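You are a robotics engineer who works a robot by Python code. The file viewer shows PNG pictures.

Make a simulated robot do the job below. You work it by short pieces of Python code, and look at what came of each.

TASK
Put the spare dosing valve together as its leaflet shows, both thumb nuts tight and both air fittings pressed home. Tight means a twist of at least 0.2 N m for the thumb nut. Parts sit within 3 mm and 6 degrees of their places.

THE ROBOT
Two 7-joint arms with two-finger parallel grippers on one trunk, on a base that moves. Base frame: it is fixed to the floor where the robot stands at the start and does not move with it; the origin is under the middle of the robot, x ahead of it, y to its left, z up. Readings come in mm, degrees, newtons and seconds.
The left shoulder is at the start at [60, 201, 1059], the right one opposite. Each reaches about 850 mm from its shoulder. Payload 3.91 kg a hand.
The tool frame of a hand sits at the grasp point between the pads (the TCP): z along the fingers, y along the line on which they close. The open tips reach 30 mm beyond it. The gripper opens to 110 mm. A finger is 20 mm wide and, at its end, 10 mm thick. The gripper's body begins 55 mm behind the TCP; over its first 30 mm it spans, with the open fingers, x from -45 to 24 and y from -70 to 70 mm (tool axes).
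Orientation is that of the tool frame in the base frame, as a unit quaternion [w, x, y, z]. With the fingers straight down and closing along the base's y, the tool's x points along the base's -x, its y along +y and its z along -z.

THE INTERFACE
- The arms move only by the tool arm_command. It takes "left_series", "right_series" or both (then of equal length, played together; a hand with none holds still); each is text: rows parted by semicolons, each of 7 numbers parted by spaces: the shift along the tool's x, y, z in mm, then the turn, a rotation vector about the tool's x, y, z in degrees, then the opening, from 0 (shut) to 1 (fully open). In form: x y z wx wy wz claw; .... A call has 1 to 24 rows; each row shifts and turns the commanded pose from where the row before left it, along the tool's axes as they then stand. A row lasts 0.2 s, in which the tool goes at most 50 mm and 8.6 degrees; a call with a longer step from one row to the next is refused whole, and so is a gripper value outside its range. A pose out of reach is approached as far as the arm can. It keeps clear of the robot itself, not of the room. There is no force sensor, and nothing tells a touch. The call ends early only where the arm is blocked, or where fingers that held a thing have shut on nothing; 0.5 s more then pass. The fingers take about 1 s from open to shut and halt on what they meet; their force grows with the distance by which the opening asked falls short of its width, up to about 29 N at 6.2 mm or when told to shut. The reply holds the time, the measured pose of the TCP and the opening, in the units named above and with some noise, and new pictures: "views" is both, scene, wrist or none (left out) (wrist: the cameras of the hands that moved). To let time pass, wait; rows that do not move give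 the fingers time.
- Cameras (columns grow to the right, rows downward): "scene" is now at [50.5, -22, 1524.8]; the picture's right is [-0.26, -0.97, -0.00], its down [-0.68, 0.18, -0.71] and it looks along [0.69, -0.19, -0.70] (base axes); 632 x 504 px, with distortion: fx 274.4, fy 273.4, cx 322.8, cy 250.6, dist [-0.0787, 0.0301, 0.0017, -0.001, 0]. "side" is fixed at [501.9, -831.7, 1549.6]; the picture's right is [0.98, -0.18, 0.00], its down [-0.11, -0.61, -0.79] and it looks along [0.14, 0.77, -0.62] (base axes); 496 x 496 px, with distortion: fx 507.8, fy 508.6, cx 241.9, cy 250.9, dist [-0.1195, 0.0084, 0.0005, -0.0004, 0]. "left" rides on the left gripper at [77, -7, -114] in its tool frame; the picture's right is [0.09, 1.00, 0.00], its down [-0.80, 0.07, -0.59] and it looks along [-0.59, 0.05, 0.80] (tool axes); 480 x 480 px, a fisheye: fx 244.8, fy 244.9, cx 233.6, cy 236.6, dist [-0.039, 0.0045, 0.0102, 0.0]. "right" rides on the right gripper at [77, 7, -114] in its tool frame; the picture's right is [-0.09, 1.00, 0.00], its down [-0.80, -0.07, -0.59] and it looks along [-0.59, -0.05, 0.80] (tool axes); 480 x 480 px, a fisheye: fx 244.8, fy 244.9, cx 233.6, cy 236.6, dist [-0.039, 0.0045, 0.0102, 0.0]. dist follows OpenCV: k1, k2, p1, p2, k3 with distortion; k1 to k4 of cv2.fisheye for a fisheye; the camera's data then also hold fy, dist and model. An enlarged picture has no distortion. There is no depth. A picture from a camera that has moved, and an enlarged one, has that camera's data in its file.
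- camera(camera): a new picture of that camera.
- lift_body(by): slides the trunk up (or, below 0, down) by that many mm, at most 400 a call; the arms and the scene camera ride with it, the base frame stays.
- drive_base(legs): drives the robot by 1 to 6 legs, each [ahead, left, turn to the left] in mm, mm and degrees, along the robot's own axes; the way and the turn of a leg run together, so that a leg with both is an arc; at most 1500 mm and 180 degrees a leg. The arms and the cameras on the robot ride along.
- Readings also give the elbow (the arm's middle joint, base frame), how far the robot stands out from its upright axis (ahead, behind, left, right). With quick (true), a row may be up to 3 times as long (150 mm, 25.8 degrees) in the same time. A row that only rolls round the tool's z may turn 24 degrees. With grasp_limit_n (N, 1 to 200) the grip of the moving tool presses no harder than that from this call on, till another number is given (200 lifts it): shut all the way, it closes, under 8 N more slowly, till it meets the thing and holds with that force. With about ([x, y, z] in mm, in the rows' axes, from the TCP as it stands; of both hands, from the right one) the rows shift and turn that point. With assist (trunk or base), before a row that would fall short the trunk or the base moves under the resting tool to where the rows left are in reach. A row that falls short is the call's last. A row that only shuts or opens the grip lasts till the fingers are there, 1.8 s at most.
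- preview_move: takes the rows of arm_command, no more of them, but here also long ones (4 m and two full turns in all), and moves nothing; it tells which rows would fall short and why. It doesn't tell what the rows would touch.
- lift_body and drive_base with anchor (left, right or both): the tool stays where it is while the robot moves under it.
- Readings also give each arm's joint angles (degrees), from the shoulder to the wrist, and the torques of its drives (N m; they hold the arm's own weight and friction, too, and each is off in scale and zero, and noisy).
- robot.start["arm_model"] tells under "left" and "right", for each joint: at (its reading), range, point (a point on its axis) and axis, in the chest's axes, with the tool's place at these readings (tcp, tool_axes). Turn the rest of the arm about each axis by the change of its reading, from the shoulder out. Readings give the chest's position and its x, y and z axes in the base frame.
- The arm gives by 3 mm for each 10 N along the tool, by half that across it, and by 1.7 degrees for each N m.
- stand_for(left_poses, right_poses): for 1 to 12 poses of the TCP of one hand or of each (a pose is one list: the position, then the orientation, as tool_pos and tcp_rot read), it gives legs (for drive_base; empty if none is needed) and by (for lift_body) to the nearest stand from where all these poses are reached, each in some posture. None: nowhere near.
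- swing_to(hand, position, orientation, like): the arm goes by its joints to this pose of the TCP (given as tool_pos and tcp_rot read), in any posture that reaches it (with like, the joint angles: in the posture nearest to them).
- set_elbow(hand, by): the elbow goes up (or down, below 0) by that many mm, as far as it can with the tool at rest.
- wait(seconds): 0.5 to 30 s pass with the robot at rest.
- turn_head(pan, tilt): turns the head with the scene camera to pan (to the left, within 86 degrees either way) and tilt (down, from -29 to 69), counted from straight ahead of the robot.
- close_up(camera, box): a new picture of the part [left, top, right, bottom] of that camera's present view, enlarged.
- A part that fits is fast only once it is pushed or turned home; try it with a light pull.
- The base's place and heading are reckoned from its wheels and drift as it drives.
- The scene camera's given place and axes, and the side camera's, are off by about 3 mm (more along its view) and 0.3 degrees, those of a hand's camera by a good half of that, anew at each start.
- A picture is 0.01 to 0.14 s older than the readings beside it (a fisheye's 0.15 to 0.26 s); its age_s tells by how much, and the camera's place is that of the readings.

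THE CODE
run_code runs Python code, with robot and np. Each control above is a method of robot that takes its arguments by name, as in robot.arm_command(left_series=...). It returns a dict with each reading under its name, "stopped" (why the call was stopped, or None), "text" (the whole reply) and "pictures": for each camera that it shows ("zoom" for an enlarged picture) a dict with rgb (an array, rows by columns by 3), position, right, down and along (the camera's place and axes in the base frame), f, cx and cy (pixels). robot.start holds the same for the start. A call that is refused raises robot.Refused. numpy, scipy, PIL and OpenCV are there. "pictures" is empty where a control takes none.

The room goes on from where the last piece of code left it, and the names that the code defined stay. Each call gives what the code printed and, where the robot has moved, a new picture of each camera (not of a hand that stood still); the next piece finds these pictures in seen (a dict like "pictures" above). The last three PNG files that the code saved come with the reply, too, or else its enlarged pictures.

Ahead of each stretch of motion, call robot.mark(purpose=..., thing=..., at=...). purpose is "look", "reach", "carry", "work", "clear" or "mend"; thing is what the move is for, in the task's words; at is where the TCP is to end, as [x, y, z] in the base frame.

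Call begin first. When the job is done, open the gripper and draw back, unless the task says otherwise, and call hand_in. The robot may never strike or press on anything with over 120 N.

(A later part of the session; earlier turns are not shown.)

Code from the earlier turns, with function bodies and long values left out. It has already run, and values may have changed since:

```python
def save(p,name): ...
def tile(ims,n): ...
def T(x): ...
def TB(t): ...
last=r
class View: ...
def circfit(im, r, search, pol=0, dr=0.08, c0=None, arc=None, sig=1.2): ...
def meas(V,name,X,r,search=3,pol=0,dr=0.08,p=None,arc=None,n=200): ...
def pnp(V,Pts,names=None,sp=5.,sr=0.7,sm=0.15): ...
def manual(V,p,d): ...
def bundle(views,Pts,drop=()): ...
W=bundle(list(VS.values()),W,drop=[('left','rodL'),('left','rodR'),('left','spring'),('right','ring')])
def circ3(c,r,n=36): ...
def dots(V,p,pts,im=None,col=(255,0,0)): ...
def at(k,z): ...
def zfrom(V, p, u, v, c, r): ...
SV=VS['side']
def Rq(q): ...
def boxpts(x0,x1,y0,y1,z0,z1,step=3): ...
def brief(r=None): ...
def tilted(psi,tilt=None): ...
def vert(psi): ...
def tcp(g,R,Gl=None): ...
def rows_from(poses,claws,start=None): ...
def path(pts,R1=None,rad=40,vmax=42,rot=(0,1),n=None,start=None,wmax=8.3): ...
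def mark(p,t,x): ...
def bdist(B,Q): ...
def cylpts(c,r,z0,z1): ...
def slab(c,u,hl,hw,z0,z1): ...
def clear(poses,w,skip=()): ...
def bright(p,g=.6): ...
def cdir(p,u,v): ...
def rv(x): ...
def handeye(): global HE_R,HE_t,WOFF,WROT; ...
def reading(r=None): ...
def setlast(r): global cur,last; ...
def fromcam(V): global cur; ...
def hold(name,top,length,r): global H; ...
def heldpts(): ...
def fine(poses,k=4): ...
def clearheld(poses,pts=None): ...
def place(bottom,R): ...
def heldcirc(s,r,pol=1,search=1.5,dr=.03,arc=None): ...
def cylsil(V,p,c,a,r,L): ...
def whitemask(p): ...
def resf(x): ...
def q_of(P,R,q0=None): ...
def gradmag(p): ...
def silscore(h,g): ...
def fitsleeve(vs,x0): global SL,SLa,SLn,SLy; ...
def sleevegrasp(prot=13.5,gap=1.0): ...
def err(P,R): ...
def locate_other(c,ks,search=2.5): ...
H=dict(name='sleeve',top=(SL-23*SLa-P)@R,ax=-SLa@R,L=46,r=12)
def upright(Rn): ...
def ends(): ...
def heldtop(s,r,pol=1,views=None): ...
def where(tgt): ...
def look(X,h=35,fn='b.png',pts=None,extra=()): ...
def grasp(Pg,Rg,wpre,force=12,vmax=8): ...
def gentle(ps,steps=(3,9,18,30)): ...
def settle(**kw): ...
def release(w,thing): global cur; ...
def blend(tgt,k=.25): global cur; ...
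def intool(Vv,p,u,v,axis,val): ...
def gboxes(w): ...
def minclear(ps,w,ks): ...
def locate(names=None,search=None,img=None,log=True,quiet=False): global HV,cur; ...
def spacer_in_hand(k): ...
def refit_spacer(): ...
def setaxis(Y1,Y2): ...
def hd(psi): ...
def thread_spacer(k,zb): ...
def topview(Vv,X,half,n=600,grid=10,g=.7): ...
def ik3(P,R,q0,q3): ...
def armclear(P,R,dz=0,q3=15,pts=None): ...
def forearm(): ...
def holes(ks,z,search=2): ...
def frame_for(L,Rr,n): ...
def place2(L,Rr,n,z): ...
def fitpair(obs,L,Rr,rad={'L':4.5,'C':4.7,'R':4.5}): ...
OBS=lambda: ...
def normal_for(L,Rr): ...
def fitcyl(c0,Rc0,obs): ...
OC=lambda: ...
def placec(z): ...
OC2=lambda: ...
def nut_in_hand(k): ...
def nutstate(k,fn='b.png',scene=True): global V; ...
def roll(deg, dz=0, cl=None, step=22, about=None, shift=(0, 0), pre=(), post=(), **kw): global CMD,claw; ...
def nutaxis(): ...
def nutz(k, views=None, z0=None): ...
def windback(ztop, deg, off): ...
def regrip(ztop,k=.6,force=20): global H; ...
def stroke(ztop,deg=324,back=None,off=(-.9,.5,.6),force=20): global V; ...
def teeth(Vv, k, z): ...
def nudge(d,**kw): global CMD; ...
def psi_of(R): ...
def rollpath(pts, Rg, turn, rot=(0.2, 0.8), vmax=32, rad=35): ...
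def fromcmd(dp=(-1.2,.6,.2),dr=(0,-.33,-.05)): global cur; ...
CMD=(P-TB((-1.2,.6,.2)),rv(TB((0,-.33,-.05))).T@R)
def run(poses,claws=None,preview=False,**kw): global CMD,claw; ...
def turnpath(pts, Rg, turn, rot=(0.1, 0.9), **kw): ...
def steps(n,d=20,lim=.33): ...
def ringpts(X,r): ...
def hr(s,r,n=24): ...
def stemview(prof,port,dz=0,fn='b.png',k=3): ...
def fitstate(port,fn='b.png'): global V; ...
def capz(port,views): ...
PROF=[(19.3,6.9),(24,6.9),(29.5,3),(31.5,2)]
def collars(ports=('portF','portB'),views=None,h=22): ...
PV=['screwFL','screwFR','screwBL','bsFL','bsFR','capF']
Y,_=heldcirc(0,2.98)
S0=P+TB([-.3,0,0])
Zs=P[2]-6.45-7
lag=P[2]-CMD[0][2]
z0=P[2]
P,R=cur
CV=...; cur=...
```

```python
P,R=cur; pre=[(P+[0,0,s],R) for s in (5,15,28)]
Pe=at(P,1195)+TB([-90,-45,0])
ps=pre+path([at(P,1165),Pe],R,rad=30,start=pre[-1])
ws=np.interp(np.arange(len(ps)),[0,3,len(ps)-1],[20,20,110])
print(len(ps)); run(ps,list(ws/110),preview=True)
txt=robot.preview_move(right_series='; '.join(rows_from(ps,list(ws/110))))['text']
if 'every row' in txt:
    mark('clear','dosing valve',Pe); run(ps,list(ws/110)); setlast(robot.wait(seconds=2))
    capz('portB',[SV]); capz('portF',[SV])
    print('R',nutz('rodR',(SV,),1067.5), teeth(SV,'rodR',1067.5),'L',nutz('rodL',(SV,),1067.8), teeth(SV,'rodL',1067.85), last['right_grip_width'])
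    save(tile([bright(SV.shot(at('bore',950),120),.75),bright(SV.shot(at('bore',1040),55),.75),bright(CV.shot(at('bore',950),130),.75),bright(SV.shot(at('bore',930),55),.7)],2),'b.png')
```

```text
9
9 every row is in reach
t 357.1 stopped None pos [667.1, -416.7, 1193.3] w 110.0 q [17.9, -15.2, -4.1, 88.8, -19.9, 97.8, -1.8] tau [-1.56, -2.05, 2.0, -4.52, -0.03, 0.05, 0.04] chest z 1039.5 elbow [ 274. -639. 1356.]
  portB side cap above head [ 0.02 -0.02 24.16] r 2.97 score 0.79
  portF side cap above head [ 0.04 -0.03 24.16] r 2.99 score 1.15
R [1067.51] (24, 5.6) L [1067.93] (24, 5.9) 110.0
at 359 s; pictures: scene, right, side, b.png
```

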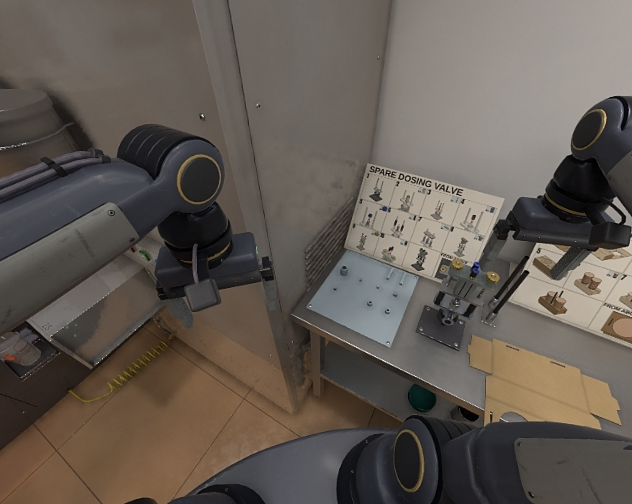

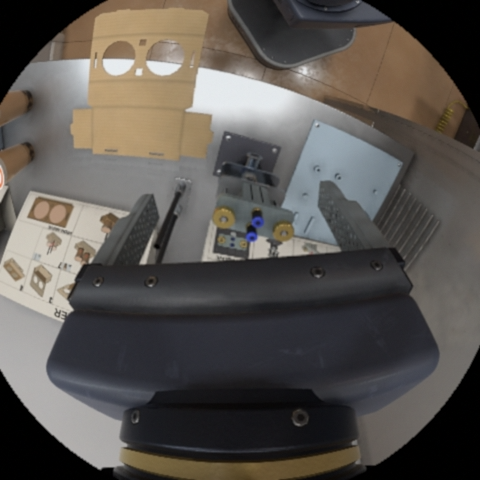

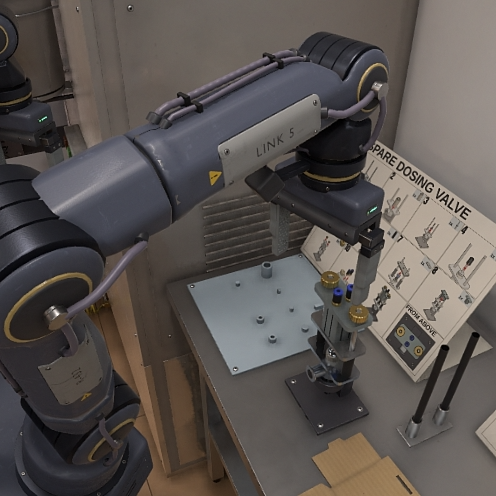

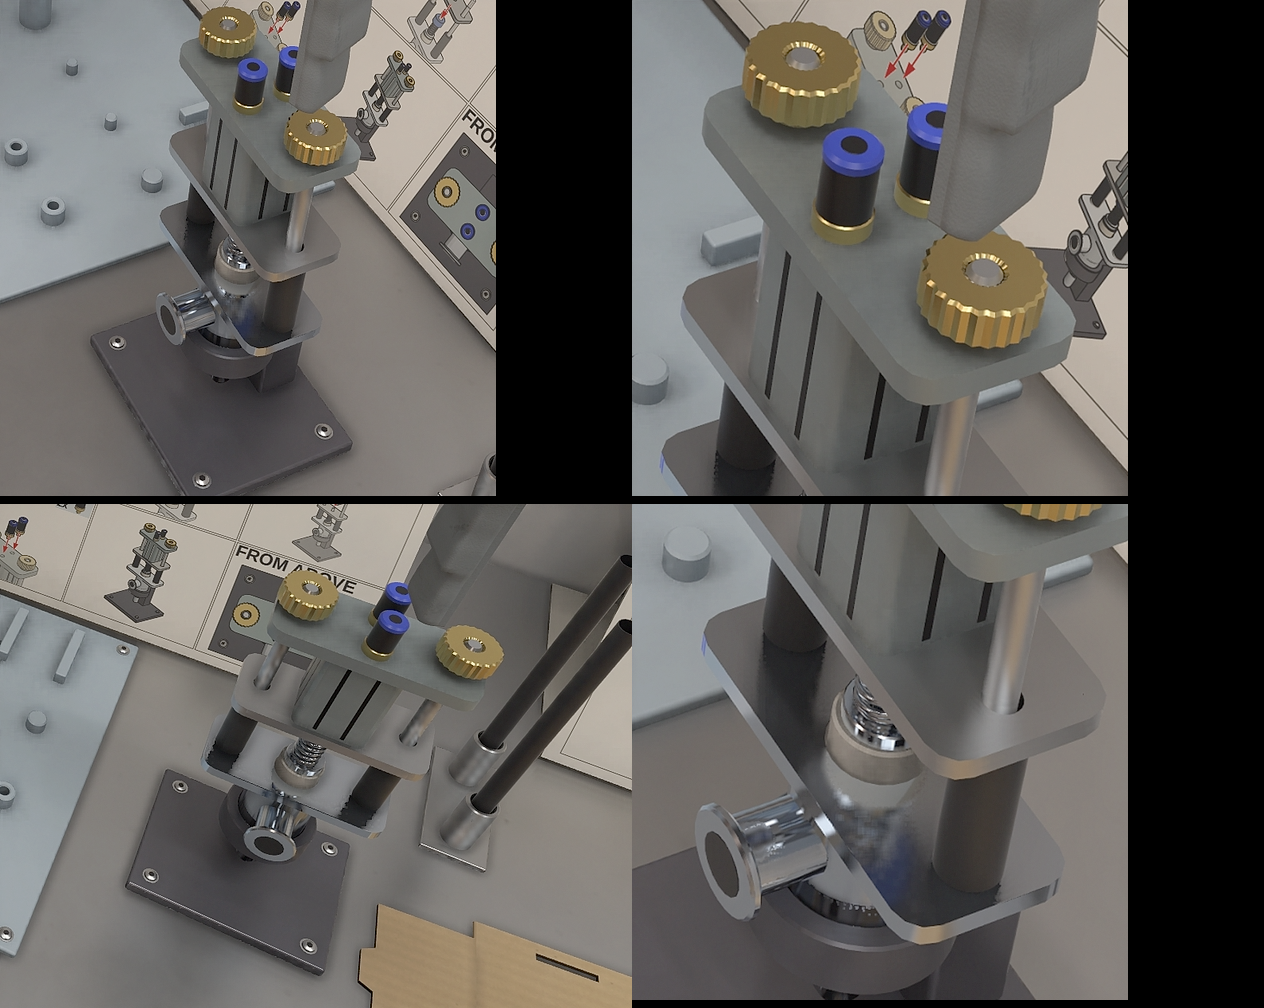

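Request:
hand_in()

```text
Handed in.
```

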